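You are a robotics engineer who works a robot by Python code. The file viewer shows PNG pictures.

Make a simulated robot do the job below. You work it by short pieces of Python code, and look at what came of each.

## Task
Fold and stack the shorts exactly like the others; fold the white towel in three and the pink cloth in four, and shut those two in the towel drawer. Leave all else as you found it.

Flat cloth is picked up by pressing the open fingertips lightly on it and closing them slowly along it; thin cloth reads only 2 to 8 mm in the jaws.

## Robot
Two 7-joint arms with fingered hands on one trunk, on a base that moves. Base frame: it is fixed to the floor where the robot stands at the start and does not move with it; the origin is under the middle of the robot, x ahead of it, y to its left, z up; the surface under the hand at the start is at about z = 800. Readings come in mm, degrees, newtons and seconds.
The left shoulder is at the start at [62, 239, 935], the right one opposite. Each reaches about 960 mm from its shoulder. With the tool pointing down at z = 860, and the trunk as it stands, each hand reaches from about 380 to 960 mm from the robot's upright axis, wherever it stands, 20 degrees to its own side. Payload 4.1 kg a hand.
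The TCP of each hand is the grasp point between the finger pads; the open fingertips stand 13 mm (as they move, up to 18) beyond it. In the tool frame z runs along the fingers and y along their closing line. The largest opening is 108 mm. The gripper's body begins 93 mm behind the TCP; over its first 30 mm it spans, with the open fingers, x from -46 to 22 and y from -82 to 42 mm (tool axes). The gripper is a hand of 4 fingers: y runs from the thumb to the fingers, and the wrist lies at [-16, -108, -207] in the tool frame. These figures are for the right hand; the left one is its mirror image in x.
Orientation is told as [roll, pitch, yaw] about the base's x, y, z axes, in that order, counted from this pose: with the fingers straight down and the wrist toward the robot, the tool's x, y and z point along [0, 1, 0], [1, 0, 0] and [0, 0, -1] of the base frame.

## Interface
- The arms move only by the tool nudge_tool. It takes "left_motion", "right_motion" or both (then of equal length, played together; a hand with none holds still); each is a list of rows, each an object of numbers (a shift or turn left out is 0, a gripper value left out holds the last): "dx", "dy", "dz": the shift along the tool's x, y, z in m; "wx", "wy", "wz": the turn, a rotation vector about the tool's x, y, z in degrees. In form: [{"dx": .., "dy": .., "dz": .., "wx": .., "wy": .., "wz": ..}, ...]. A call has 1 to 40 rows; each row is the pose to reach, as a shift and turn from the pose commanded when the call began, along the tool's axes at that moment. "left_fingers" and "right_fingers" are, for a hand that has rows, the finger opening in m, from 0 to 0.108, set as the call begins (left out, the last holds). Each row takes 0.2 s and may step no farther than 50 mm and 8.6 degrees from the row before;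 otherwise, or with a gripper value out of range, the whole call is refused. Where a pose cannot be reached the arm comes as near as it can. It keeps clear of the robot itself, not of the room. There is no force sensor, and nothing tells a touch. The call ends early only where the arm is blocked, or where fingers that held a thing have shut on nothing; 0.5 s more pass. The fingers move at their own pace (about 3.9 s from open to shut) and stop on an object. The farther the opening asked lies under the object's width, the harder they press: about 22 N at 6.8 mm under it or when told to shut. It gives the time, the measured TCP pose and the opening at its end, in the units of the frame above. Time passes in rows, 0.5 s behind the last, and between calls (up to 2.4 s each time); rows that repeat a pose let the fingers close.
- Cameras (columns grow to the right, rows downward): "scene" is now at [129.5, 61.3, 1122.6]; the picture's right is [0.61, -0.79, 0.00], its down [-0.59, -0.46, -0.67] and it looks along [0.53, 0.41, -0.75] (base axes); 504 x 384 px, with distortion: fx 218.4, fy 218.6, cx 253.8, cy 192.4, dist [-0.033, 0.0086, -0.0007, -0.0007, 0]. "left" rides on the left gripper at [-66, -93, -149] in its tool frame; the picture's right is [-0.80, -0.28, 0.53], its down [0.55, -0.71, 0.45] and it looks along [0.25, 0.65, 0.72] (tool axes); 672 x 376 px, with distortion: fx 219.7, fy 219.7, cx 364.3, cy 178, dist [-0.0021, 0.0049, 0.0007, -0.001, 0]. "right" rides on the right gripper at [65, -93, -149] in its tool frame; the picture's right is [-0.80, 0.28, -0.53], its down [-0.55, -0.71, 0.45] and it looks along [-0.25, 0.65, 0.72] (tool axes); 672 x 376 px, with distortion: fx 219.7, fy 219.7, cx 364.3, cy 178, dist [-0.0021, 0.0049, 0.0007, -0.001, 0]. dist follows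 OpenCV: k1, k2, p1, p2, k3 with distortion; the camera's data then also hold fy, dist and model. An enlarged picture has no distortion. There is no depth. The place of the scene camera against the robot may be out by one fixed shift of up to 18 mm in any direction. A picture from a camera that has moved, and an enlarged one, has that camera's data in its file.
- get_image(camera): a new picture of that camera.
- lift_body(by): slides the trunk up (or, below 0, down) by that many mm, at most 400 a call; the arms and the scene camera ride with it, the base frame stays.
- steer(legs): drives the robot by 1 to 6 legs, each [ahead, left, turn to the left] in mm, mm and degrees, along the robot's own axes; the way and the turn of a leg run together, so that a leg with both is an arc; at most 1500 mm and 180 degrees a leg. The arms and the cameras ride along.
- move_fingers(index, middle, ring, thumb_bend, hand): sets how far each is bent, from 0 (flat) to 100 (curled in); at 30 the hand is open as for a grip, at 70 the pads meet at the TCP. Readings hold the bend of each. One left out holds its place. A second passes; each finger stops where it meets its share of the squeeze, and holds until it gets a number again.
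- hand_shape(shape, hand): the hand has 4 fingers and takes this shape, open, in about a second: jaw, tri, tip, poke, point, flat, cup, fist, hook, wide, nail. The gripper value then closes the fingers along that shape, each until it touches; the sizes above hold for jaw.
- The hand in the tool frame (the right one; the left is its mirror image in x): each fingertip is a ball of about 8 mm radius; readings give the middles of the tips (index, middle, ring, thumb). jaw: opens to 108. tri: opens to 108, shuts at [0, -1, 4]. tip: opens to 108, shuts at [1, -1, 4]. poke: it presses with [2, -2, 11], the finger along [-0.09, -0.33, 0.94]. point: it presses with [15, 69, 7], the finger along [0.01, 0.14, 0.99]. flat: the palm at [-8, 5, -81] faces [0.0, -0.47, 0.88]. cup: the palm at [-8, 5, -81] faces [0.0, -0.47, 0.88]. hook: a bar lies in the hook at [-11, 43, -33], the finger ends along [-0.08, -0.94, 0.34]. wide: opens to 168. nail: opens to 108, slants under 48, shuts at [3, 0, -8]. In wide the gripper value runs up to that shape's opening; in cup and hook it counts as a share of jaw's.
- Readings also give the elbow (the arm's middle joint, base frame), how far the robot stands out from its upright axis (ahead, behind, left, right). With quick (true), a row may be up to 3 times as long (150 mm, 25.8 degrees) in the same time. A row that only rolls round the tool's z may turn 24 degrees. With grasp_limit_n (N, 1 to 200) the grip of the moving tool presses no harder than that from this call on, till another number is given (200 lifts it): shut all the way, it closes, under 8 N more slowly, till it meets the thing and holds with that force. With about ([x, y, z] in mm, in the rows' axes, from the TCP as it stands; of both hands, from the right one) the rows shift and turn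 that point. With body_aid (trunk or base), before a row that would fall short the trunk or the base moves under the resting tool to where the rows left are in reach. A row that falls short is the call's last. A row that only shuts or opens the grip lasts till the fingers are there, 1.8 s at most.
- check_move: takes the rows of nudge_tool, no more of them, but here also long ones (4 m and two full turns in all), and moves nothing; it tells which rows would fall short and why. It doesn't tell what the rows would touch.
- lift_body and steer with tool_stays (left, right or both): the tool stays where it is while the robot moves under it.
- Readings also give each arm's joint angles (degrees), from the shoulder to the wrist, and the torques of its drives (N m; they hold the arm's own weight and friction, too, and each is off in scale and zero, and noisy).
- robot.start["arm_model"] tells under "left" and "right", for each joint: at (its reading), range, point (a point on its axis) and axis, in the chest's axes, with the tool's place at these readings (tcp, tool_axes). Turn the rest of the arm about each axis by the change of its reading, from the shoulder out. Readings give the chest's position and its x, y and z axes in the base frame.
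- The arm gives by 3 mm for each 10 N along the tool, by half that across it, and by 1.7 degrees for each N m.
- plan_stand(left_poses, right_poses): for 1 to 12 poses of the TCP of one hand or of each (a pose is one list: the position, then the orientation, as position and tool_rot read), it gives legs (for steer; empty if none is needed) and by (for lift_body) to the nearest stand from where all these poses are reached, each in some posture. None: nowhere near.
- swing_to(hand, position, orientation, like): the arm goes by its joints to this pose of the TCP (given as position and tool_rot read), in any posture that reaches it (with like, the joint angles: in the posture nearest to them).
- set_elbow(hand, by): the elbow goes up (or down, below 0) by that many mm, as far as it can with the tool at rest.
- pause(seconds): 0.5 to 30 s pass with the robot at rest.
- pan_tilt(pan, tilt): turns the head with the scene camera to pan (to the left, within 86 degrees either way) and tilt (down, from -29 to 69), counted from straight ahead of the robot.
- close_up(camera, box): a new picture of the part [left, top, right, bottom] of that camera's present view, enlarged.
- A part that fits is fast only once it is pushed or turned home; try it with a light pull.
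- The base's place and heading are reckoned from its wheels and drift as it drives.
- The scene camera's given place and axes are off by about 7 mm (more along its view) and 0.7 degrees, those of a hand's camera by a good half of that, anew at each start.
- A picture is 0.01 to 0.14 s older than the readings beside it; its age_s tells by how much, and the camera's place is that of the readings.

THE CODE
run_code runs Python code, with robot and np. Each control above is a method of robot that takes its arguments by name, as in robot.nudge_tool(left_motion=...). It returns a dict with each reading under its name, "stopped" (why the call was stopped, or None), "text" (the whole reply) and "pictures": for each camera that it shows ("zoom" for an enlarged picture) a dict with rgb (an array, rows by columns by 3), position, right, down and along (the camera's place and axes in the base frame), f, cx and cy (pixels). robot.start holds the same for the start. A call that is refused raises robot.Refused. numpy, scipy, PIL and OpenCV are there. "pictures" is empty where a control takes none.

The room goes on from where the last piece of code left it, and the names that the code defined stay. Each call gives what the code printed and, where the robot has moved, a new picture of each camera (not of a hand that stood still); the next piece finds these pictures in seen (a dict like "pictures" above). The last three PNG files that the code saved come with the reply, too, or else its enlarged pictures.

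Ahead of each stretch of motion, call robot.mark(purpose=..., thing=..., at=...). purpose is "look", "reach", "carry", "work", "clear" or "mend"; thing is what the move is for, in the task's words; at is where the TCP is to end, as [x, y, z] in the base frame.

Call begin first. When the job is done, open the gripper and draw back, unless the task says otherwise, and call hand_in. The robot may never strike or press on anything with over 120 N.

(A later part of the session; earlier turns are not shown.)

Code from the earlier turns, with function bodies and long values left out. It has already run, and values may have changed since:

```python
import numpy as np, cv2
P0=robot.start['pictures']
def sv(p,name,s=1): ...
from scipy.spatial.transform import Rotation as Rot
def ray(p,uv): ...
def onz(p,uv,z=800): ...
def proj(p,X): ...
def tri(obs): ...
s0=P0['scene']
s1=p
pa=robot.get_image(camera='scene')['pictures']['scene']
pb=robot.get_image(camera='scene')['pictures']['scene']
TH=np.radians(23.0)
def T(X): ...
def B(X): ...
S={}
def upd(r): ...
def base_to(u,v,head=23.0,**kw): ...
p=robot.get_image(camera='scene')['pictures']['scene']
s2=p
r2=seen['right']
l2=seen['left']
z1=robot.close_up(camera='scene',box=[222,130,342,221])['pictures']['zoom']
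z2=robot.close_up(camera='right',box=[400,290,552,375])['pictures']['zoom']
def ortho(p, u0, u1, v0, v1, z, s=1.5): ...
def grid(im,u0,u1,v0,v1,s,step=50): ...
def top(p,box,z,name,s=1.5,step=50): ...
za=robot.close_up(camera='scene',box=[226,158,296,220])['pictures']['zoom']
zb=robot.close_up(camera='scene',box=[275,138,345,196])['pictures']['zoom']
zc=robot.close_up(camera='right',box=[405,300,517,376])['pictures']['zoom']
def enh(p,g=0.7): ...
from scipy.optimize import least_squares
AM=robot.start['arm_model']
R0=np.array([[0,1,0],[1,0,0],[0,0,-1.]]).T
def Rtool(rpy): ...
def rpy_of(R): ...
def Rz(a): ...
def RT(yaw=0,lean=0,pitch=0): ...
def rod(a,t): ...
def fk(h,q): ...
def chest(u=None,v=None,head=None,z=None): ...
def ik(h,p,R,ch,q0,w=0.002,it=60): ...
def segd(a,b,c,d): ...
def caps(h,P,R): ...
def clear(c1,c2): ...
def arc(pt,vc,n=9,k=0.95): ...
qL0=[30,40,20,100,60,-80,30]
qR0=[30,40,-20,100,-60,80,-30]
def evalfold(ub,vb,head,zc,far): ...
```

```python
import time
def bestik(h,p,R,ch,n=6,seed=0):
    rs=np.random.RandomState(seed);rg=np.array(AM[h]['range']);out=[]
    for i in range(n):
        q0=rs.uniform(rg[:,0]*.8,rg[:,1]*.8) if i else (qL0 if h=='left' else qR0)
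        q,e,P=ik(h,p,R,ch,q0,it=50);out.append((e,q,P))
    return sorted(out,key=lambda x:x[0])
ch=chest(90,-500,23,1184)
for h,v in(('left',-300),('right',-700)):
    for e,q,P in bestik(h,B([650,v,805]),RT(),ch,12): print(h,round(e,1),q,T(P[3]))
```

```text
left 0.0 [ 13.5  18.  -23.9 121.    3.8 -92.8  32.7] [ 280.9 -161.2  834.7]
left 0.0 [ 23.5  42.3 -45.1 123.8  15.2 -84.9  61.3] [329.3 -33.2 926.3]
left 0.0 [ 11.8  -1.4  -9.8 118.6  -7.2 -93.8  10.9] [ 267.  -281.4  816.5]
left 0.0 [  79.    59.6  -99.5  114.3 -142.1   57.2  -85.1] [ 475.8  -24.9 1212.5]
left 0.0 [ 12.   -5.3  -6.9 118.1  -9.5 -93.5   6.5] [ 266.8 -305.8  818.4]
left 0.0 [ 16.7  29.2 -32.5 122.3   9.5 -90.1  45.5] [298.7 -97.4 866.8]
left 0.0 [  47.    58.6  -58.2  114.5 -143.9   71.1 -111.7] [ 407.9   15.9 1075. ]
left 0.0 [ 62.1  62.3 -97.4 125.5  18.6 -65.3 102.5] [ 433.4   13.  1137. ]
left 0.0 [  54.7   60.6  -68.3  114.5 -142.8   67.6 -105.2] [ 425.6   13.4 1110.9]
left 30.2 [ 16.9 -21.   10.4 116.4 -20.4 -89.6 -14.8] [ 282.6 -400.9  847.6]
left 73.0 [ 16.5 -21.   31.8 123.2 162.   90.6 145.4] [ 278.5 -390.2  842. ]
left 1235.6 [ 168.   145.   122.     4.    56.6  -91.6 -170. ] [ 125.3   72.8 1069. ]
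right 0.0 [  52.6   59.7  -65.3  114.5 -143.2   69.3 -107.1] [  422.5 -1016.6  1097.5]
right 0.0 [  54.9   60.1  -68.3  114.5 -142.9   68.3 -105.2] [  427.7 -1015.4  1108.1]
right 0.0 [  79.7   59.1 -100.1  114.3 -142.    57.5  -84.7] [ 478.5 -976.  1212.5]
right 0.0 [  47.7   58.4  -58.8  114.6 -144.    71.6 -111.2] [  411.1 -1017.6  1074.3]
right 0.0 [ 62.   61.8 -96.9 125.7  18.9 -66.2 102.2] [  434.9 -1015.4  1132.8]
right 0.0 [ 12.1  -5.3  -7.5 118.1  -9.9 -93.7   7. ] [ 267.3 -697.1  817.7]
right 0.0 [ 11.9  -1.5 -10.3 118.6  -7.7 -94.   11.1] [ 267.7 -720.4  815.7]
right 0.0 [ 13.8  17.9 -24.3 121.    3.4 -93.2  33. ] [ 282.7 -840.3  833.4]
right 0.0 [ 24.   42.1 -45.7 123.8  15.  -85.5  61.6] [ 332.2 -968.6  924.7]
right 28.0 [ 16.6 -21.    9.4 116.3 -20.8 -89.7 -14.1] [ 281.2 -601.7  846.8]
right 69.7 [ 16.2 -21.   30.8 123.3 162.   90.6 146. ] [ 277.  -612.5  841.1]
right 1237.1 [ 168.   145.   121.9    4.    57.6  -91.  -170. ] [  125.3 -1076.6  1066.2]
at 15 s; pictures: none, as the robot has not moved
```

```python
qA=np.array([45,50,-70,115,17,-75,80.]);qB=np.array([65,50,-75,110,-140,65,-98.])
def ik(h,p,R,ch,q0,qn=None,it=40):
    pc=ch[1].T@(p-ch[0]);Rc=ch[1].T@R;q=np.array(q0,float);rg=np.array(AM[h]['range'])
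    mid=rg.mean(1);half=(rg[:,1]-rg[:,0])/2
    if qn is None: qn=np.array(q0,float)
    for k in range(it):
        t,Rq,pts,axs=fk(h,q)
        e=np.r_[pc-t,200*Rot.from_matrix(Rc@Rq.T).as_rotvec()]
        J=np.vstack([np.cross(axs,t-pts).T,200*axs.T])
        Ji=J.T@np.linalg.inv(J@J.T+100*np.eye(6))
        g=-((q-mid)/half)**9*0.3-0.15*np.radians(q-qn)
        dq=Ji@e+(np.eye(7)-np.linalg.pinv(J)@J)@g*(k<it-6)
        dq*=min(1,0.3/np.abs(dq).max())
        q=np.clip(q+np.degrees(dq),rg[:,0]+2,rg[:,1]-2)
    t,Rq,pts,axs=fk(h,q)
    err=np.linalg.norm(np.r_[pc-t,200*Rot.from_matrix(Rc@Rq.T).as_rotvec()])
    return q,err,np.vstack([pts,t])@ch[1].T+ch[0]
def evalpose(ub,vb,head,zc,poses,fam={'left':qA,'right':qB}):
    ch=chest(ub,vb,head,zc);cp={};E=[];Q={}
    for h,(p,R) in poses.items():
        q,e,P=ik(h,p,R,ch,fam[h],it=25);E.append(e);cp[h]=caps(h,P,R);Q[h]=q
    torso=[(ch[0]+[0,0,-300],ch[0]+[0,0,200],150)]
    return max(E),clear(cp['left'],cp['right']) if len(cp)>1 else 999,min(clear(cp[h][1:],torso) for h in cp),Q
t0=time.time()
for far,heads in(('left',(23,3,-17)),('right',(23,43,63))):
  near='left' if far=='right' else 'right'
  for head in heads:
    for name,i,lean in(('start',0,0),('top',3,20),('end',6,40)):
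        out=[]
        for vb in range(-100,-1001,-100):
            e,c,c2,Q=evalpose(100,vb,head,1150,{far:(arc([885,-295,805],-477,7)[i],RT(0,lean)),near:(arc([475,-182,805],-477,7)[i],RT(0,lean))})
            if e<3: out.append((vb,int(c),int(c2)))
        print(far,head,name,out)
print(time.time()-t0)
```

```text
left 23 start [(-200, 72, 65), (-300, 48, 84), (-400, 9, 130), (-500, -26, 156)]
left 23 top [(-500, 125, 72), (-600, 77, 67), (-700, 33, 98), (-800, 2, 143), (-900, -33, 151)]
left 23 end [(-700, 195, 121)]
left 3 start [(-100, 129, 83), (-200, 95, 65), (-300, 53, 84)]
left 3 top [(-200, 110, 203), (-300, 170, 142), (-400, 172, 105), (-500, 103, 72), (-600, 41, 67), (-700, 2, 94), (-800, -31, 109)]
left 3 end [(-500, 203, 240), (-600, 227, 171), (-700, 229, 121), (-800, 200, 89)]
left -17 start [(-100, 130, 83), (-200, 80, 65)]
left -17 top [(-100, 151, 277), (-200, 196, 203), (-300, 201, 142), (-400, 120, 105), (-500, 45, 72), (-600, -9, 67), (-700, -54, 72)]
left -17 end [(-500, 237, 240), (-600, 238, 171), (-700, 223, 121), (-800, 158, 89), (-900, 114, 63), (-1000, 101, 55)]
right 23 start []
right 23 top [(-200, -26, 143), (-300, -9, 131), (-400, 36, 96)]
right 23 end [(-600, -28, 157), (-700, 21, 127), (-800, 61, 80)]
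right 43 start [(-100, 110, 71), (-200, 179, 67), (-300, 240, 97), (-600, 252, 254)]
right 43 top [(-300, -54, 102), (-400, -12, 88), (-500, 52, 67)]
right 43 end [(-700, 53, 109), (-800, 86, 80), (-900, 134, 65)]
right 63 start [(-100, 54, 55), (-200, 112, 67), (-300, 185, 97), (-400, 257, 135), (-500, 260, 193), (-600, 260, 266), (-700, 260, 327)]
right 63 top [(-300, -77, 57), (-400, -78, 68), (-500, -20, 65), (-600, 59, 73), (-700, 149, 113), (-800, 224, 166), (-900, 221, 234)]
right 63 end []
2.863945245742798
at 15 s; pictures: none, as the robot has not moved
```

```python
from scipy.interpolate import PchipInterpolator, CubicSpline
CMD={}
def meas(h): return np.array(S[h+'_position'],float),Rtool(S[h+'_tool_rot'])
def sync(*hs):
    for h in (hs or ('left','right')): CMD[h]=meas(h)
def rows_of(h,poses):
    p0,Rc=CMD[h];out=[]
    for p,R in poses:
        d=Rc.T@(p-p0)/1000;w=Rot.from_matrix(Rc.T@R).as_rotvec(degrees=True)
        out.append(dict(dx=float(d[0]),dy=float(d[1]),dz=float(d[2]),wx=float(w[0]),wy=float(w[1]),wz=float(w[2])))
    return out
def plan(way,step=40,astep=7,n=None,ease=True,start=None):
    """way: {hand:[(pos,R),...]} the same count for each hand; gives rows on a smooth path"""
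    hs=list(way);W={h:[(start or CMD)[h]]+list(way[h]) for h in hs};m=len(W[hs[0]])
    seg=np.array([max(max(np.linalg.norm(W[h][i+1][0]-W[h][i][0])/step,np.degrees(Rot.from_matrix(W[h][i][1].T@W[h][i+1][1]).magnitude())/astep) for h in hs) for i in range(m-1)])
    s=np.r_[0,np.cumsum(np.maximum(seg,1e-3))]
    N=n or int(np.ceil(s[-1]+(1.5 if ease and s[-1]>2 else 0)))
    while True:
        N=max(N,1);w=np.ones(N)
        if ease and N>3: w[0]=.5;w[-1]=.35;w[-2]=.75
        t=np.cumsum(w)/w.sum()*s[-1];out={};ok=True
        for h in hs:
            P=PchipInterpolator(s,np.array([x[0] for x in W[h]]))(t)
            Rs=[]
            for ti in t:
                i=min(np.searchsorted(s,ti,'right')-1,m-2);f=(ti-s[i])/(s[i+1]-s[i])
                Rs.append(W[h][i][1]@Rot.from_rotvec(f*Rot.from_matrix(W[h][i][1].T@W[h][i+1][1]).as_rotvec()).as_matrix())
            out[h]=list(zip(P,Rs));A=[W[h][0]]+out[h]
            for a,b in zip(A,A[1:]):
                if np.linalg.norm(a[0]-b[0])>49 or np.degrees(Rot.from_matrix(a[1].T@b[1]).magnitude())>8.4: ok=False
        if ok: return out
        N+=1
def check(tr):
    r=robot.check_move(**{h+'_motion':rows_of(h,tr[h][:40]) for h in tr});print('check:',r['text']);return r
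def status():
    for h in('left','right'):
        p,R=meas(h);print(h,'T',T(p),'err',T(p-CMD[h][0]),'ang',round(np.degrees(Rot.from_matrix(R.T@CMD[h][1]).magnitude()),1),'grip',S[h+'_grip_width'],'q',np.round(S[h+'_joint angles']),'elb',T(S[h+'_elbow']).round())
def run(tr,grip=None,quiet=False,**kw):
    n=len(next(iter(tr.values())));r=None
    for i in range(0,n,40):
        a={h+'_motion':rows_of(h,tr[h][i:i+40]) for h in tr}
        if grip and i==0: a.update({h+'_fingers':g/1000 for h,g in grip.items()})
        r=upd(robot.nudge_tool(**a,**kw))
        for h in tr: CMD[h]=tr[h][i:i+40][-1]
        if r.get('stopped'):
            print(r['text']);sync(*tr);break
    if not quiet: status()
    return r
def go(way,grip=None,step=40,astep=7,n=None,ease=True,**kw): return run(plan(way,step,astep,n,ease),grip,**kw)
def simulate(tr,ch=None,q=None,every=2):
    ch=ch or chest();q=dict(q) if q else {h:np.array(S[h+'_joint angles']) for h in('left','right')}
    n=len(next(iter(tr.values())));out=[]
    for i in sorted(set(list(range(0,n,every))+[n-1])):
        cp={};E=[];zmin=[]
        for h in q:
            p,R=tr[h][i] if h in tr else CMD[h]
            q[h],e,P=ik(h,p,R,ch,q[h],it=14);E.append(e);cp[h]=caps(h,P,R);zmin.append(P[3][2])
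        torso=[(ch[0]+[0,0,-300],ch[0]+[0,0,200],150)]
        out.append([i,*E,clear(cp['left'],cp['right']),min(clear(cp[h][1:],torso) for h in cp),min(zmin)])
    out=np.array(out);print('sim: err',out[:,1:3].max(0),'arm gap',out[:,3].min(),'torso gap',out[:,4].min(),'elbow z',out[:,5].min(),{h:q[h].round() for h in q})
    return q
for vb,hd in((-250,5),(-280,5),(-310,5),(-280,10)):
    print(vb,hd,evalpose(110,vb,hd,1184,{'left':(B([895,-297,805]),RT()),'right':(B([475,-182,805]),RT())}))
for vb,hd in((-530,5),(-580,5),(-630,5),(-600,10)):
    print(vb,hd,evalpose(110,vb,hd,1184,{'left':(B([895,-657,815]),RT(0,40)),'right':(B([475,-772,815]),RT(0,40))}))
```

```text
-250 5 (np.float64(1.5030147244574202e-13), np.float64(97.34855399441321), np.float64(60.10309995179415), {'left': array([ 54.7,  38.1, -65.5,  84.1,  29.7, -72.3,  80.7]), 'right': array([  79.8,   -0.3,  -89.4,  109.6, -142.9,   95.3,  -70.8])})
-280 5 (np.float64(3.114767595088096e-13), np.float64(81.84655472687109), np.float64(67.633973427), {'left': array([ 53. ,  41.8, -64.9,  87.1,  29.9, -71.4,  80.2]), 'right': array([  80.8,   -4.6,  -88.9,  105. , -142.1,   95. ,  -70.9])})
-310 5 (np.float64(4.25817040084922e-13), np.float64(67.25323443409391), np.float64(78.1905462686342), {'left': array([ 51.3,  45.5, -64.3,  89.6,  30.3, -70.2,  79.6]), 'right': array([  81.6,   -8.8,  -88.2,  100.1, -141.4,   94.6,  -71.5])})
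-280 10 (np.float64(2.537402741930356e-13), np.float64(83.41345115220639), np.float64(67.6361943612298), {'left': array([ 56.6,  34.8, -66.7,  81.5,  30.3, -70.2,  77.6]), 'right': array([  80.4,   -1.1,  -89.4,  107.6, -141.4,   96.9,  -67.2])})
-530 5 (np.float64(3.233612976643114e-13), np.float64(215.8201264541969), np.float64(211.14870759201074), {'left': array([ 72.8,   3.3, -86.4,  33. ,  36.3, -85.9,  60.7]), 'right': array([  47.1,   71.6,  -77.9,  121.7, -133.7,   16.2, -104.4])})
-580 5 (np.float64(3.064049917841718e-13), np.float64(229.8209002170837), np.float64(176.4354050487642), {'left': array([ 68.8,  15.1, -82.2,  52.4,  30.9, -92.6,  63.7]), 'right': array([  39.8,   64.2,  -67.7,  125.4, -139.4,   28.1, -101.5])})
-630 5 (np.float64(3.2026500552460294e-13), np.float64(234.49887470330367), np.float64(145.66192027312167), {'left': array([ 66.1,  23.7, -81.5,  64.1,  29.5, -94.9,  65.4]), 'right': array([  36.5,   55.9,  -63.2,  127.9, -144.9,   38.5,  -98.8])})
-600 10 (np.float64(1.8064133817871276e-13), np.float64(221.87321176325094), np.float64(163.59181490841388), {'left': array([ 70.4,   9.6, -83.6,  47.2,  30.8, -89.2,  61.4]), 'right': array([  31. ,   65.4,  -59.7,  129.9, -144.6,   32.9,  -97.8])})
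at 15 s; pictures: none, as the robot has not moved
```

```python
robot.mark(purpose='reach',thing='shorts',at=B([895,-297,900]).tolist())
base_to(110,-270,5)
upd(robot.pan_tilt(pan=0,tilt=58))
sync();status()
way={'left':[(B([800,-100,1020]),RT(-8)),(B([885,-290,900]),RT())],'right':[(B([520,-270,1020]),RT(-8)),(B([470,-190,900]),RT())]}
tr=plan(way);simulate(tr);check(tr)
s3=robot.get_image(camera='scene')['pictures']['scene'];sv(s3,'a.png',2)
```

```text
base [ 109.2 -267.7] 6.2
left T [ 641.2  147.3 1106.7] err [0. 0. 0.] ang 0.0 grip 107.6 q [-20.  74.  54. 132.  85. -91.  25.] elb [ 295.  316. 1107.]
right T [ 667.2 -328.5 1134.2] err [0. 0. 0.] ang 0.0 grip 107.9 q [ 102.   29.  -63.   94. -112.   98.  -97.] elb [ 478. -636. 1313.]
sim: err [271.7   0. ] arm gap 110.96233007530512 torso gap 54.317648772311315 elbow z 1125.7726063224056 {'left': array([-64., 145.,  44., 100.,  51., -38., 122.]), 'right': array([ 113.,    0.,  -93.,  113., -118.,   79.,  -52.])}
check: every row is in reach
left fingertips at the last pose, as now bent (base frame): [[987.0, 94.0, 897.0], [980.0, 112.0, 897.0], [973.0, 128.0, 901.0], [868.0, 61.0, 899.0]]
right fingertips at the last pose, as now bent (base frame): [[559.0, 40.0, 897.0], [567.0, 23.0, 897.0], [574.0, 6.0, 901.0], [453.0, -23.0, 899.0]]
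at 19 s; pictures: scene, right, left, a.png
```

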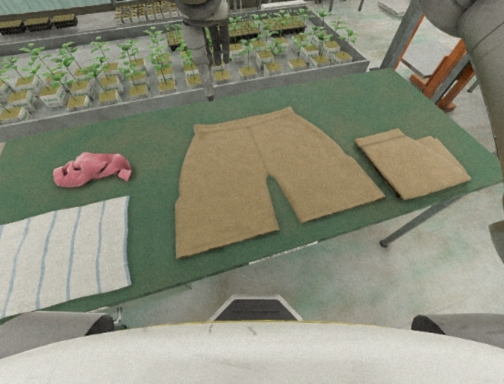

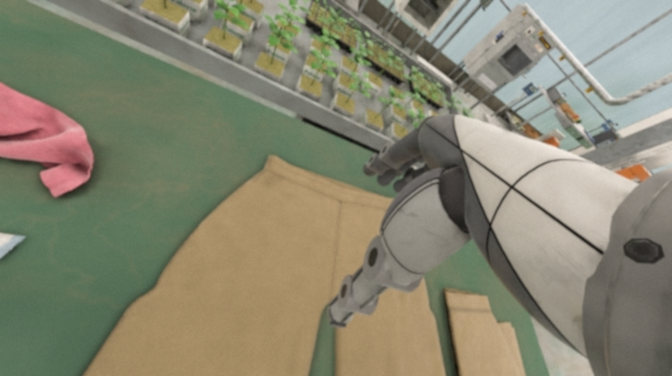

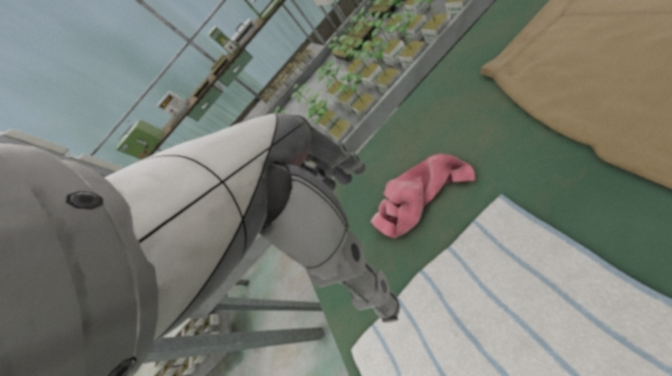

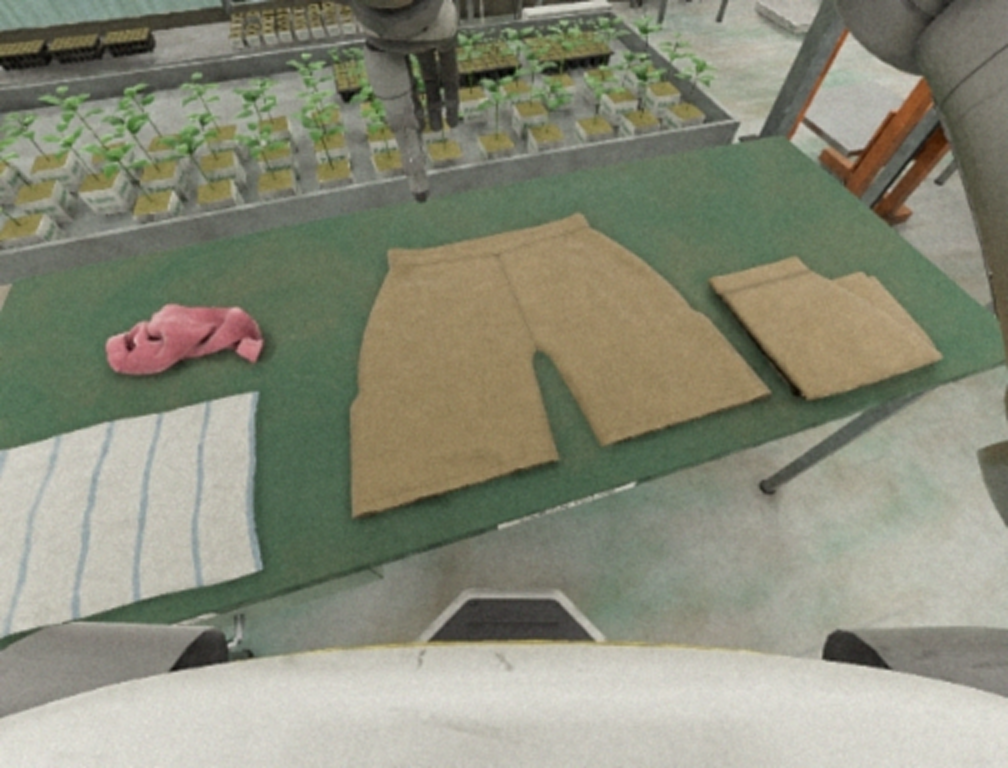

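```python
r3=seen['right'];l3=seen['left']
top(s3,(330,1050,-1250,100),790,'a.png',0.9)
robot.mark(purpose='reach',thing='shorts',at=B([885,-290,900]).tolist())
r=run(tr,{'left':60,'right':60})
print(S['left_fingertips'],S['right_fingertips'],S['chest position'])
```

```text
left T [ 884.  -290.6  900.9] err [-1.  -0.6  0.9] ang 0.4 grip 60.0 q [ 55.  40. -52.  95.  31. -87.  73.] elb [ 604.   15. 1041.]
right T [ 469.2 -191.1  900.4] err [-0.8 -1.1  0.4] ang 0.2 grip 59.7 q [  98.    2.  -84.  115. -126.   94.  -62.] elb [ 512. -479. 1221.]
[[-8.3, 37.8, 3.9], [10.7, 36.6, 4.1], [26.7, 39.4, -0.6], [5.4, -38.3, 3.4]] [[8.8, 36.9, 4.0], [-10.1, 37.2, 3.9], [-27.0, 38.3, -0.3], [-4.6, -37.6, 2.6]] [208.4, -200.4, 1181.9]
at 24 s; pictures: scene, right, left, a.png
```

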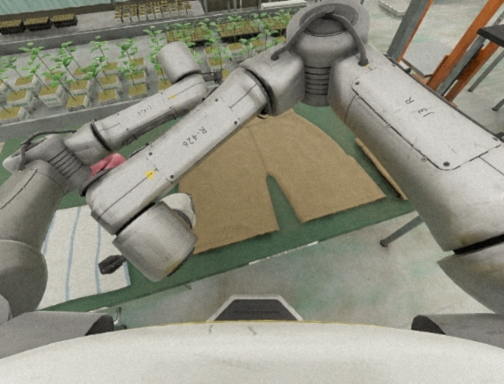

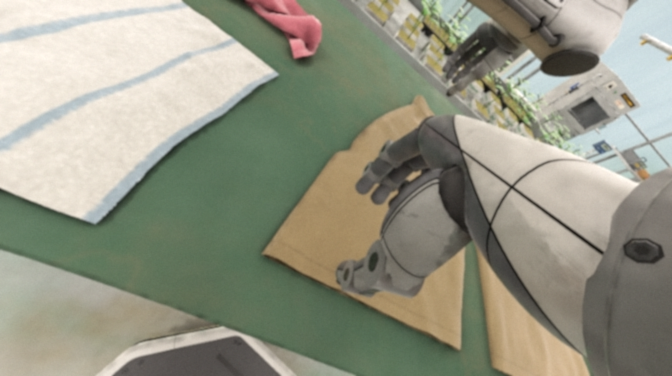

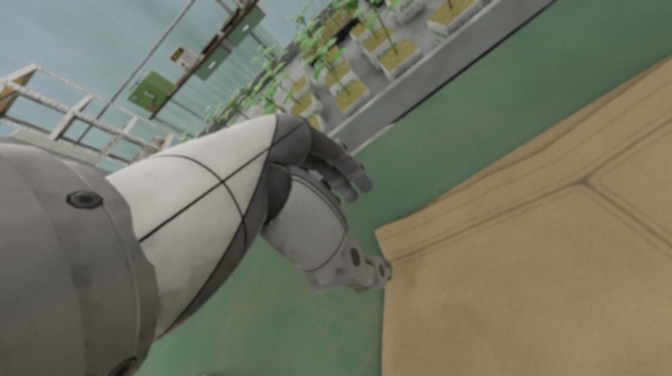

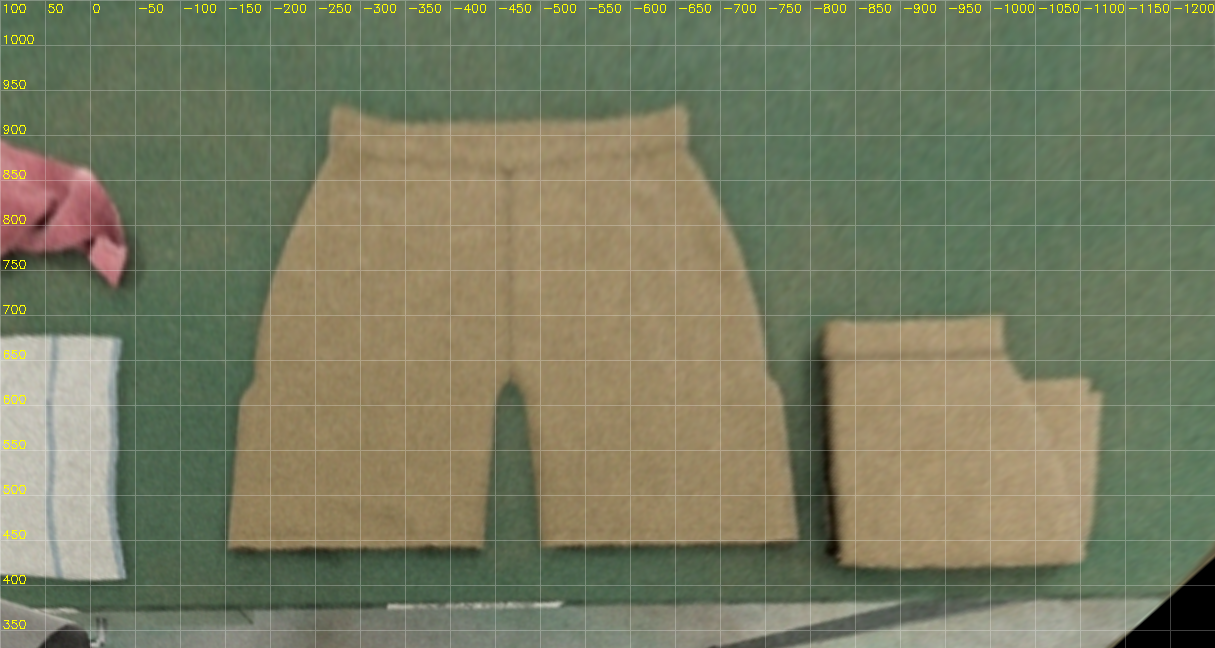

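```python
r4=seen['right'];l4=seen['left'];s4=seen['scene']
def crops(items,name,half=20,s=8):
    out=[]
    for p,uv in items:
        x,y=int(uv[0]),int(uv[1]);im=cv2.copyMakeBorder(p['rgb'],half,half,half,half,0)[y:y+2*half+1,x:x+2*half+1]
        im=cv2.resize(im,None,fx=s,fy=s,interpolation=cv2.INTER_CUBIC)
        c=(int((half+.5+uv[0]-x)*s),int((half+.5+uv[1]-y)*s));cv2.drawMarker(im,c,(255,0,0),0,14,1);out.append(im)
    while len(out)%4: out.append(out[0]*0)
    sv(np.vstack([np.hstack(out[i:i+4]) for i in range(0,len(out),4)]),name)
F={'towelFR':[(P0['right'],[253,122]),(r2,[99,123]),(r3,[25,236]),(r4,[278,74])],
'towelFR_l':[(l2,[421,160]),(l3,[501,194])],
'waistL':[(P0['right'],[397,77]),(r2,[294,127]),(r3,[271,155]),(r4,[421,95])],
'waistL_l':[(l2,[455,55]),(l3,[481,69]),(l4,[375,230])],
'hemL':[(P0['right'],[347,367]),(r4,[263,254])],
'hemIn':[(P0['right'],[511,333]),(r4,[460,350])]}
for k,o in F.items():
    X,e=tri(o);print(k,T(X),np.round(e,1))
crops(sum(F.values(),[]),'a.png',16,8)
for p in (r4,l4):
    h='right' if p is r4 else 'left';c,R=meas(h)
    print(h,proj(p,c+np.array(S[h+'_fingertips'])@R.T))
zl=robot.close_up(camera='left',box=[300,140,560,300])['pictures']['zoom'];sv(zl,'b.png',1.5)
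zr=robot.close_up(camera='right',box=[230,150,490,310])['pictures']['zoom'];sv(zr,'c.png',1.5)
```

```text
towelFR [674.4 -21.1 809.5] [6.3 2.9 3.3 6.6]
towelFR_l [678.7 -25.9 801.3] [2.5 2.5]
waistL [ 908.7 -260.6  828.2] [4.  4.  5.8 1.9]
waistL_l [ 916.  -266.5  821.2] [2.6 2.3 1.2]
hemL [ 438.5 -143.8  809.5] [4.6 4.6]
hemIn [ 440.4 -421.4  810.1] [2. 2.]
right [[365.4 186.4]
 [381.1 196.6]
 [397.3 203.2]
 [352.6 269.1]]
left [[362.  185.7]
 [346.9 197.3]
 [330.7 201.8]
 [375.3 270.4]]
at 24 s; pictures: a.png, b.png, c.png
```

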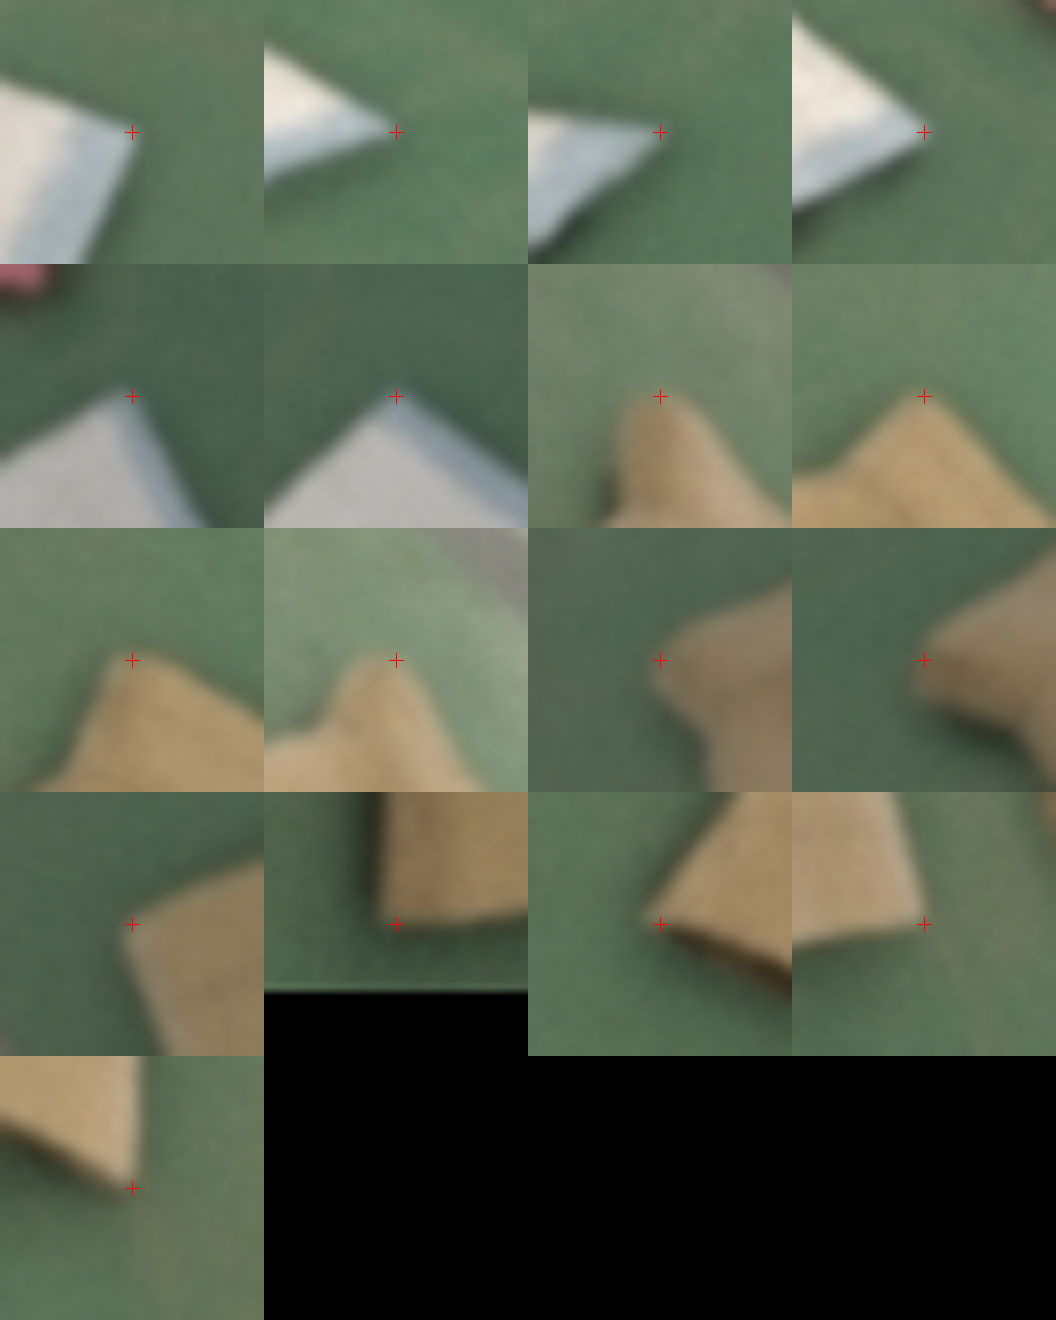

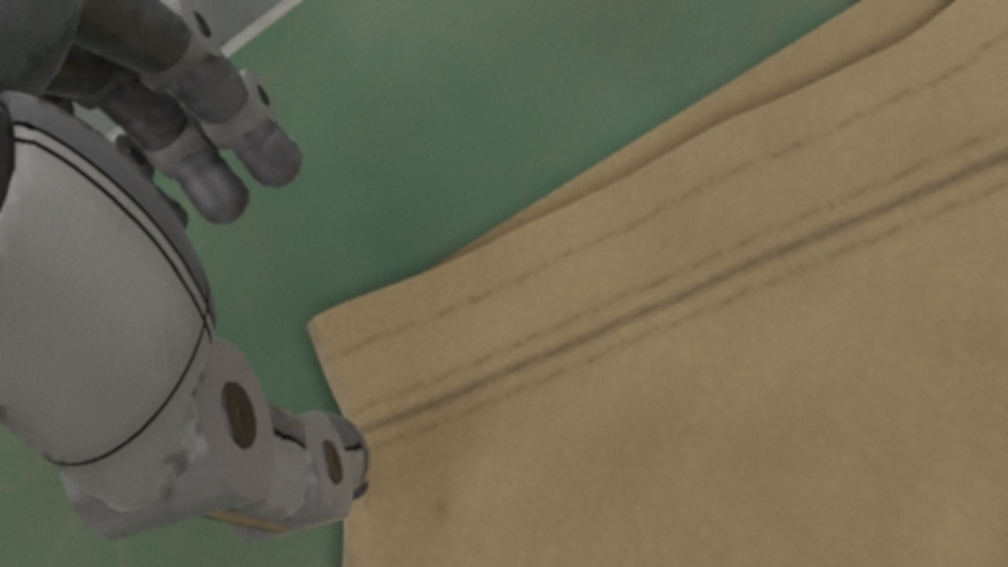

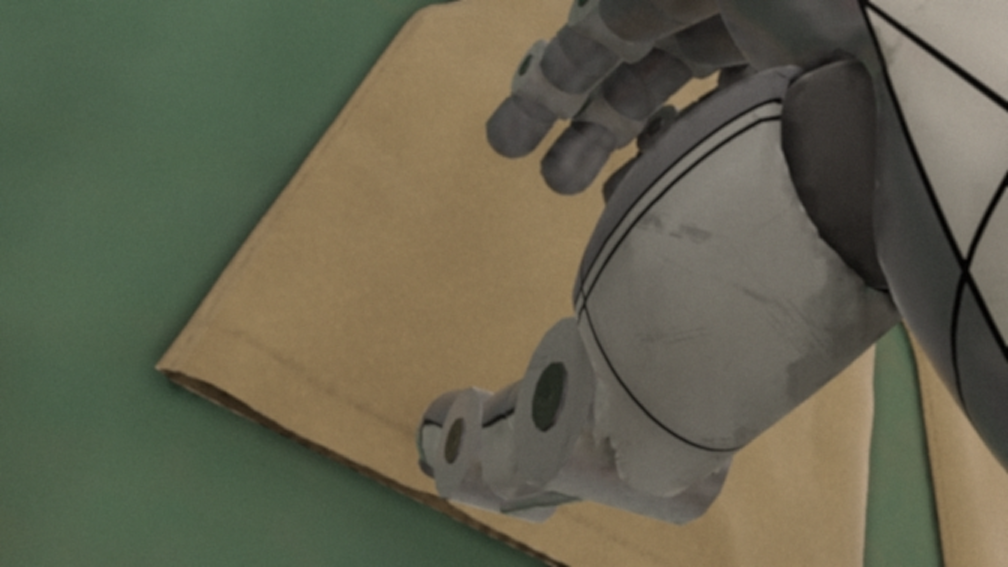

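```python
R0p=P0['right'];L0p=P0['left']
VIEW={'s0':(s0,'scene',0),'s1':(s1,'scene',0),'pa':(pa,'scene',0),'pb':(pb,'scene',0),'s2':(s2,'scene',1),'s3':(s3,'scene',2),
'r0':(R0p,'right',0),'r2':(r2,'right',1),'r3':(r3,'right',2),'r4':(r4,'right',2),'l0':(L0p,'left',0),'l2':(l2,'left',1),'l3':(l3,'left',2),'l4':(l4,'left',2)}
OB={'towelFR':dict(r0=[253.5,122],r2=[98,123],r3=[25,235.5],r4=[278.5,74],l2=[420.5,159.5],l3=[501,193.5],s0=[319,135],s1=[106,185],s3=[129,196]),
'towelNR':dict(s0=[313,210],s1=[139,261],s3=[131,285],r4=[95,223],l2=[492,263]),
'towelNL':dict(s0=[127,173],pb=[271,278],l2=[308,347]),
'towelFL':dict(s0=[181,116],pb=[333,241.5],l3=[351,348]),
'hemL':dict(r0=[345,367],r4=[261.5,254],l2=[547,212],s1=[193,218],s2=[24,356],s3=[177,258]),
'hemLi':dict(r0=[511,333],r4=[460,349],s1=[289,171],s2=[153,282],s3=[279,230],pa=[40,329]),
'hemRi':dict(s1=[307,161],s2=[178,266],s3=[302,222],pa=[70,300]),
'hemR':dict(s2=[263,216],s3=[385,197]),
'tabNL':dict(s0=[108,181],pb=[253,280],l2=[304,370]),
'tabFL':dict(s0=[211,71],pb=[374,211]),
}
def feat(p,kind):
    im=p['rgb'].astype('f4')
    return im[...,0]-(0.0 if kind=='towel' else 0.9)*im[...,1]
it=[]
for k,o in OB.items():
    for v in o:
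        if not k.startswith('tab'):
            c=cv2.cornerSubPix(feat(VIEW[v][0],k[:5]),np.array([[o[v]]],'f4'),(4,4),(1,1),(3,40,.01))[0,0]
            if np.linalg.norm(c-o[v])<3: o[v]=c.astype(float)
        it.append((VIEW[v][0],o[v]))
def crops(items,name,half=10,s=6,w=8):
    out=[]
    for p,uv in items:
        x,y=int(uv[0]),int(uv[1]);im=cv2.copyMakeBorder(p['rgb'],half,half,half,half,0)[y:y+2*half+1,x:x+2*half+1]
        im=cv2.resize(im,None,fx=s,fy=s,interpolation=cv2.INTER_CUBIC)
        c=(int((half+.5+uv[0]-x)*s),int((half+.5+uv[1]-y)*s));cv2.drawMarker(im,c,(255,0,0),0,10,1);out.append(im)
    while len(out)%w: out.append(out[0]*0)
    sv(np.vstack([np.hstack(out[i:i+w]) for i in range(0,len(out),w)]),name)
crops(it,'a.png')
zl2=robot.close_up(camera='left',box=[310,165,422,228])['pictures']['zoom'];sv(zl2,'b.png',1)
zr2=robot.close_up(camera='right',box=[320,165,432,228])['pictures']['zoom'];sv(zr2,'c.png',1)
```

```text
at 24 s; pictures: a.png, b.png, c.png
```

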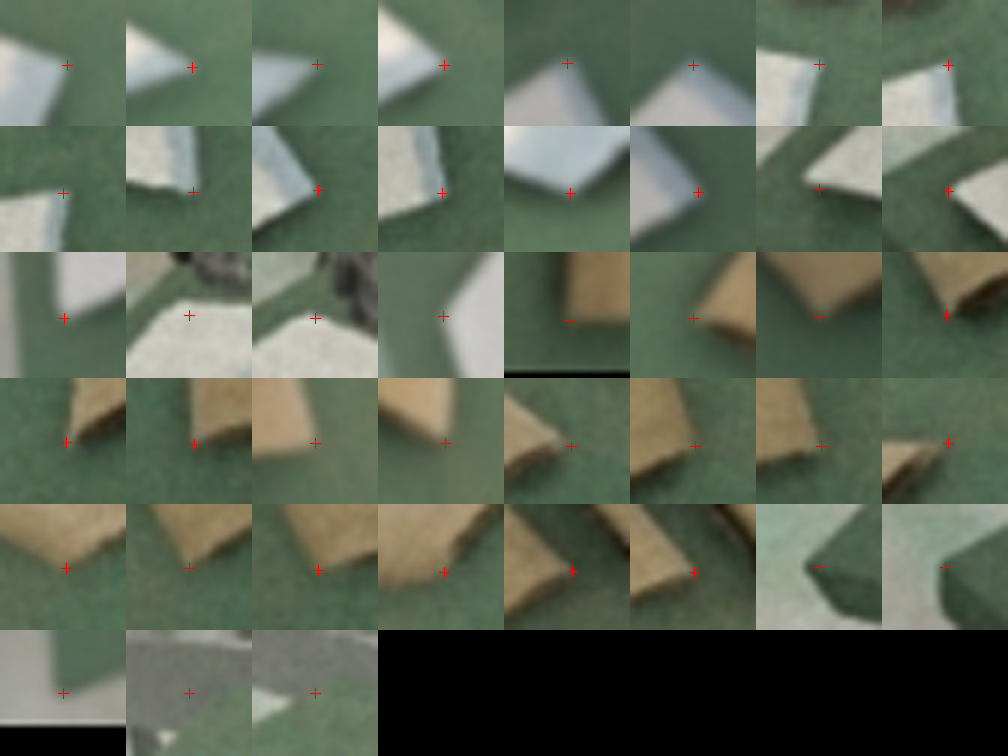

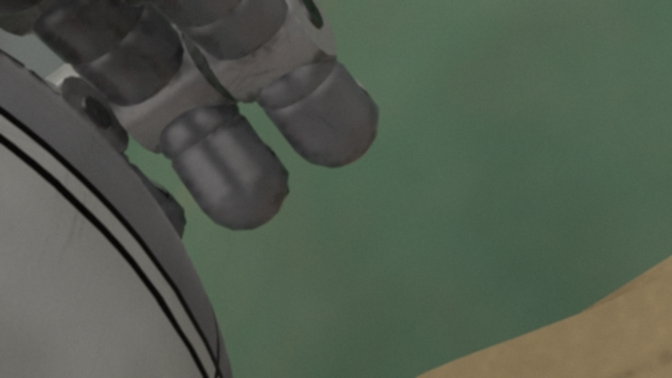

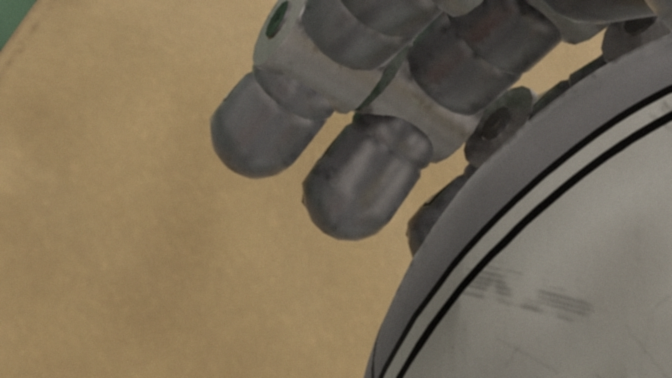

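```python
OB['towelNL']['s0']=[124.5,171.5];OB['tabNL']['s0']=[105.5,181];OB['tabNL']['pb']=[252,280];OB['tabNL']['l2']=[302.5,370.5]
del OB['tabFL'];del OB['towelFL']['s0'];OB['hemLi']['s1']=[288,171];OB['hemLi']['pa']=[39,329];OB['towelFR']['s3']=[129.7,196]
del OB['hemRi']['pa']
names=list(OB)
def corr(p,c,d=None):
    A=np.stack([p['right'],p['down'],p['along']],1);q=dict(p)
    q['position']=p['position']+A@c[:3];A=A@Rot.from_rotvec(c[3:6],degrees=True).as_matrix()
    if d is not None:
        o=np.array([200,-300,0.]);Rm=Rz(d[2]);q['position']=Rm@(q['position']-o)+o+[d[0],d[1],0];A=Rm@A
    q['right'],q['down'],q['along']=A.T;return q
CI={'scene':0,'right':1,'left':2}
def tipw(h,i):
    c,R=meas(h);return c+R@np.array(S[h+'_fingertips'][i])
TIP=[(zl2,'left',tipw('left',0),[331,120],0),(zl2,'left',tipw('left',1),[241,182],1),(zr2,'right',tipw('right',0),[258,130],0),(zr2,'right',tipw('right',1),[351,191],1)]
Rh={h:meas(h)[1] for h in('left','right')}
def res(x):
    C=x[:18].reshape(3,6);D=np.vstack([x[18:24].reshape(2,3),np.zeros(3)]);off=x[24:27];sh=x[27];X=x[28:].reshape(-1,3);r=[]
    for i,k in enumerate(names):
        for v,uv in OB[k].items():
            p,cam,st=VIEW[v];q=corr(p,C[CI[cam]],D[st])
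            if cam=='scene': q['position']=q['position']+[0,0,sh]
            r+=list((proj(q,X[i])[0]-uv)/0.8)
    for p,cam,P,uv,i in TIP:
        o=off*[1 if cam=='right' else -1,1,1]
        r+=list((proj(corr(p,C[CI[cam]]),P+Rh[cam]@o)[0]-uv)/5)
    r+=list((C/np.array([[9,9,10,.6,.6,.6],[3,3,4,.35,.35,.35],[3,3,4,.35,.35,.35]])).ravel())+list((D[:2]/[8,8,.7]).ravel())+list(off/2)+[sh/8]
    return np.array(r)
x0=np.r_[np.zeros(28),np.array([onz(VIEW[list(OB[k])[0]][0],OB[k][list(OB[k])[0]],803)[0] for k in names]).ravel()]
sol=least_squares(res,x0,loss='soft_l1');x=sol.x
np.set_printoptions(precision=2)
print(x[:18].reshape(3,6),x[18:28],np.sqrt(np.mean(res(x)**2)))
np.set_printoptions(precision=1)
for k,X in zip(names,x[28:].reshape(-1,3)): print(k,T(X))
CAL={c:x[6*i:6*i+6].copy() for c,i in CI.items()};SH=x[27]
def cal(p,cam):
    q=corr(p,CAL[cam])
    if cam=='scene': q['position']=q['position']+[0,0,SH]
    return q
top(cal(s3,'scene'),(330,1050,-1250,100),808,'a.png',0.9)
top(cal(l4,'left'),(780,980,-520,-200),812,'b.png',3,20)
top(cal(r4,'right'),(380,620,-450,-100),808,'c.png',3,20)
```

```text
[[-3.03  5.97 -9.25  0.48 -0.48 -0.29]
 [ 2.95  0.88  4.35 -0.01 -0.13 -0.1 ]
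 [-3.13  1.34 -0.69 -0.21  0.08 -0.13]] [-3.47  2.6   0.78  0.5  -1.61  0.55 -0.46 -0.47  0.66 13.95] 0.5267088575092008
towelFR [675.7 -19.5 802.8]
towelNR [405.6 -27.8 803.8]
towelNL [399.  398.6 803.5]
towelFL [671.1 403.6 802.8]
hemL [ 437.7 -142.6  806.3]
hemLi [ 442.6 -429.   803. ]
hemRi [ 442.7 -495.2  804.7]
hemR [ 453.4 -783.   803.4]
tabNL [367.8 431.  793.9]
at 24 s; pictures: a.png, b.png, c.png
```

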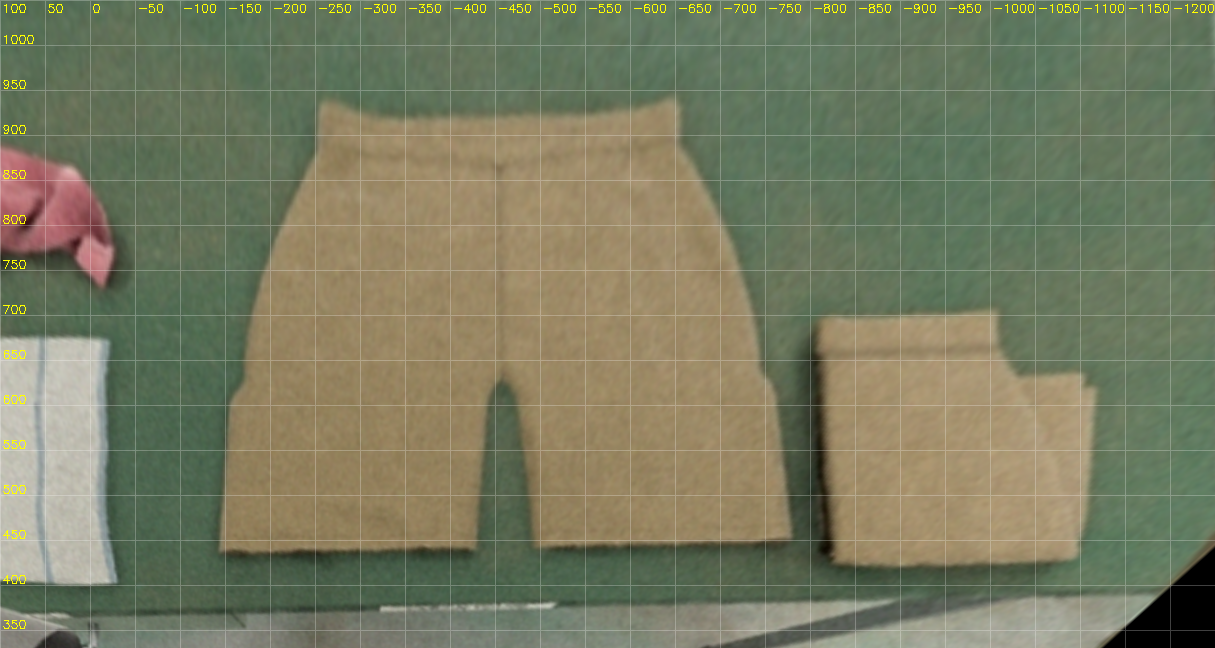

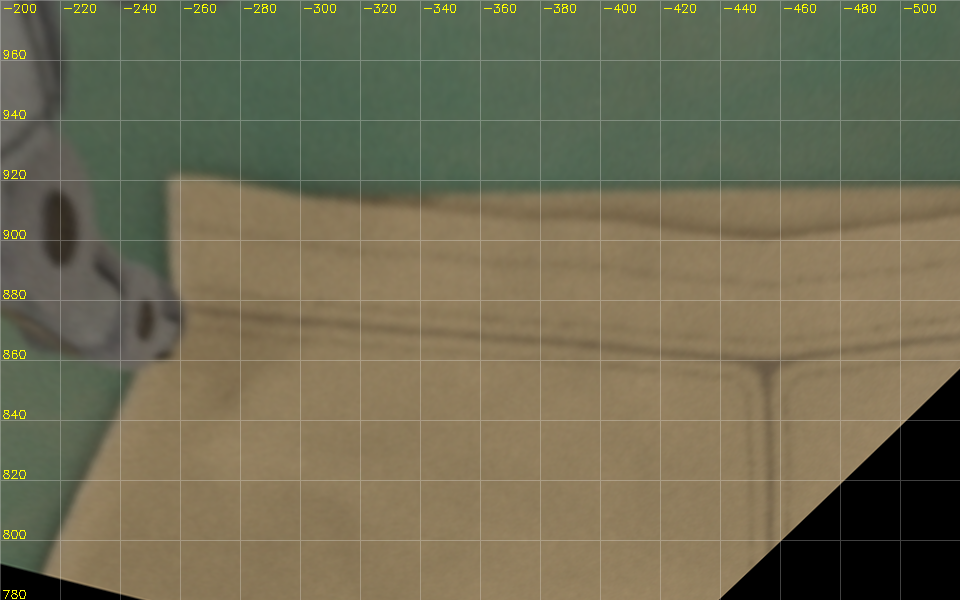

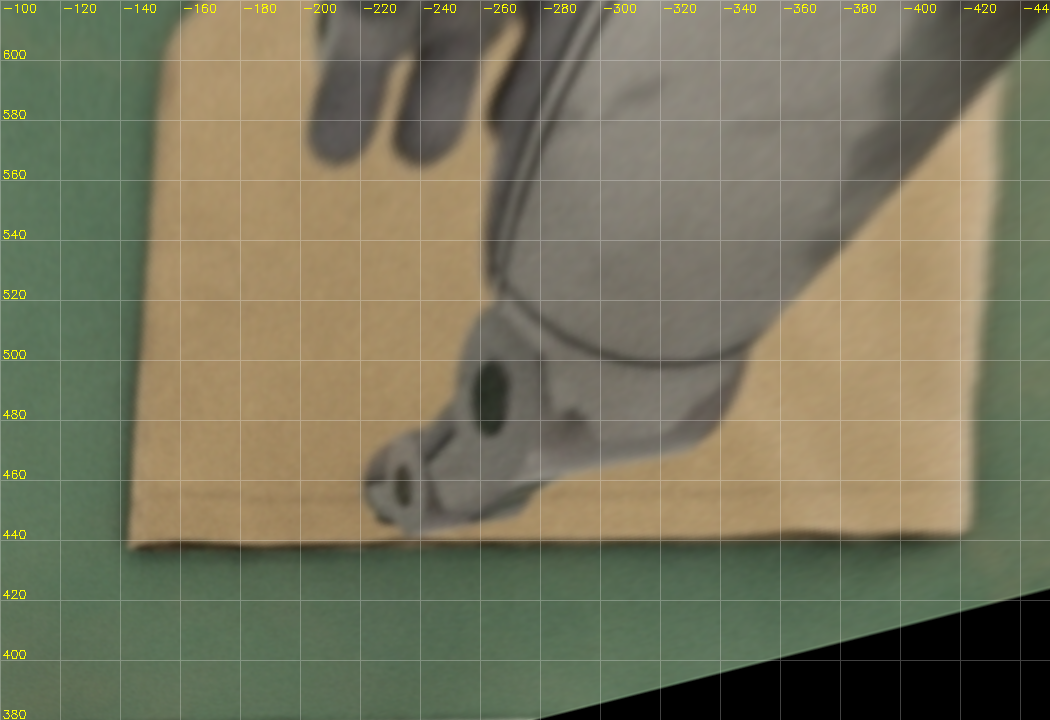

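```python
robot.mark(purpose='reach',thing='shorts',at=B([866,-279,813]).tolist())
r=go({'left':[(B([867,-279,845]),RT(1)),(B([867,-279,819]),RT(1))],'right':[(B([487,-167,845]),RT(1)),(B([487,-167,819]),RT(1))]},step=25)
def tq():
    for h in('left','right'): print(h,S[h+'_joint torques'],S[h+'_bend'],S[h+'_fingertips'])
tq()
r=go({'left':[(B([867,-279,813]),RT(1))],'right':[(B([487,-167,813]),RT(1))]},n=2)
tq()
def hands(names=('left','right')):
    o={}
    for h in names:
        o[h]=robot.close_up(camera=h,box=[250,150,500,320] if h=='left' else [230,150,480,320])['pictures']['zoom']
    sv(np.hstack([o[h]['rgb'] for h in names]),'h.png');return o
hands();
```

```text
left T [ 866.  -279.   819.9] err [-1.   0.   0.9] ang 0.2 grip 60.0 q [ 48.  39. -56.  94.  24. -81.  77.] elb [ 581.   28. 1004.]
right T [ 485.6 -168.   819.9] err [-1.4 -1.   0.9] ang 0.2 grip 59.7 q [  84.   -3.  -88.  106. -139.   94.  -70.] elb [ 503. -479. 1122.]
left [23.6, 7.61, 9.25, 3.73, -1.48, 0.37, -0.06] [48.0, 48.0, 47.0, 48.0] [[-8.3, 37.8, 3.9], [10.7, 36.6, 4.1], [26.7, 39.4, -0.6], [5.4, -38.3, 3.4]]
right [18.58, 3.48, 10.16, 1.95, -0.23, -0.03, -0.11] [48.0, 48.0, 48.0, 48.0] [[8.8, 36.9, 4.0], [-10.1, 37.2, 3.9], [-27.0, 38.3, -0.3], [-4.6, -37.6, 2.6]]
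left T [ 866.  -279.3  815.6] err [-1.  -0.3  2.6] ang 0.4 grip 60.0 q [ 48.  38. -56.  94.  24. -80.  77.] elb [ 580.   28. 1001.]
right T [ 485.6 -168.   814.6] err [-1.4 -1.   1.6] ang 0.1 grip 59.7 q [  80.   -2.  -87.  107. -142.   96.  -73.] elb [ 499. -486. 1101.]
left [22.1, 6.82, 8.47, 3.32, -1.06, 0.38, -0.1] [48.0, 48.0, 47.0, 48.0] [[-8.3, 37.8, 3.9], [10.7, 36.6, 4.1], [26.7, 39.4, -0.6], [5.4, -38.3, 3.4]]
right [18.12, 2.16, 9.24, 1.85, 0.04, -0.08, -0.11] [48.0, 48.0, 48.0, 48.0] [[8.8, 36.9, 4.0], [-10.1, 37.2, 3.9], [-27.0, 38.3, -0.3], [-4.6, -37.6, 2.6]]
at 26 s; pictures: scene, right, left, h.png
```

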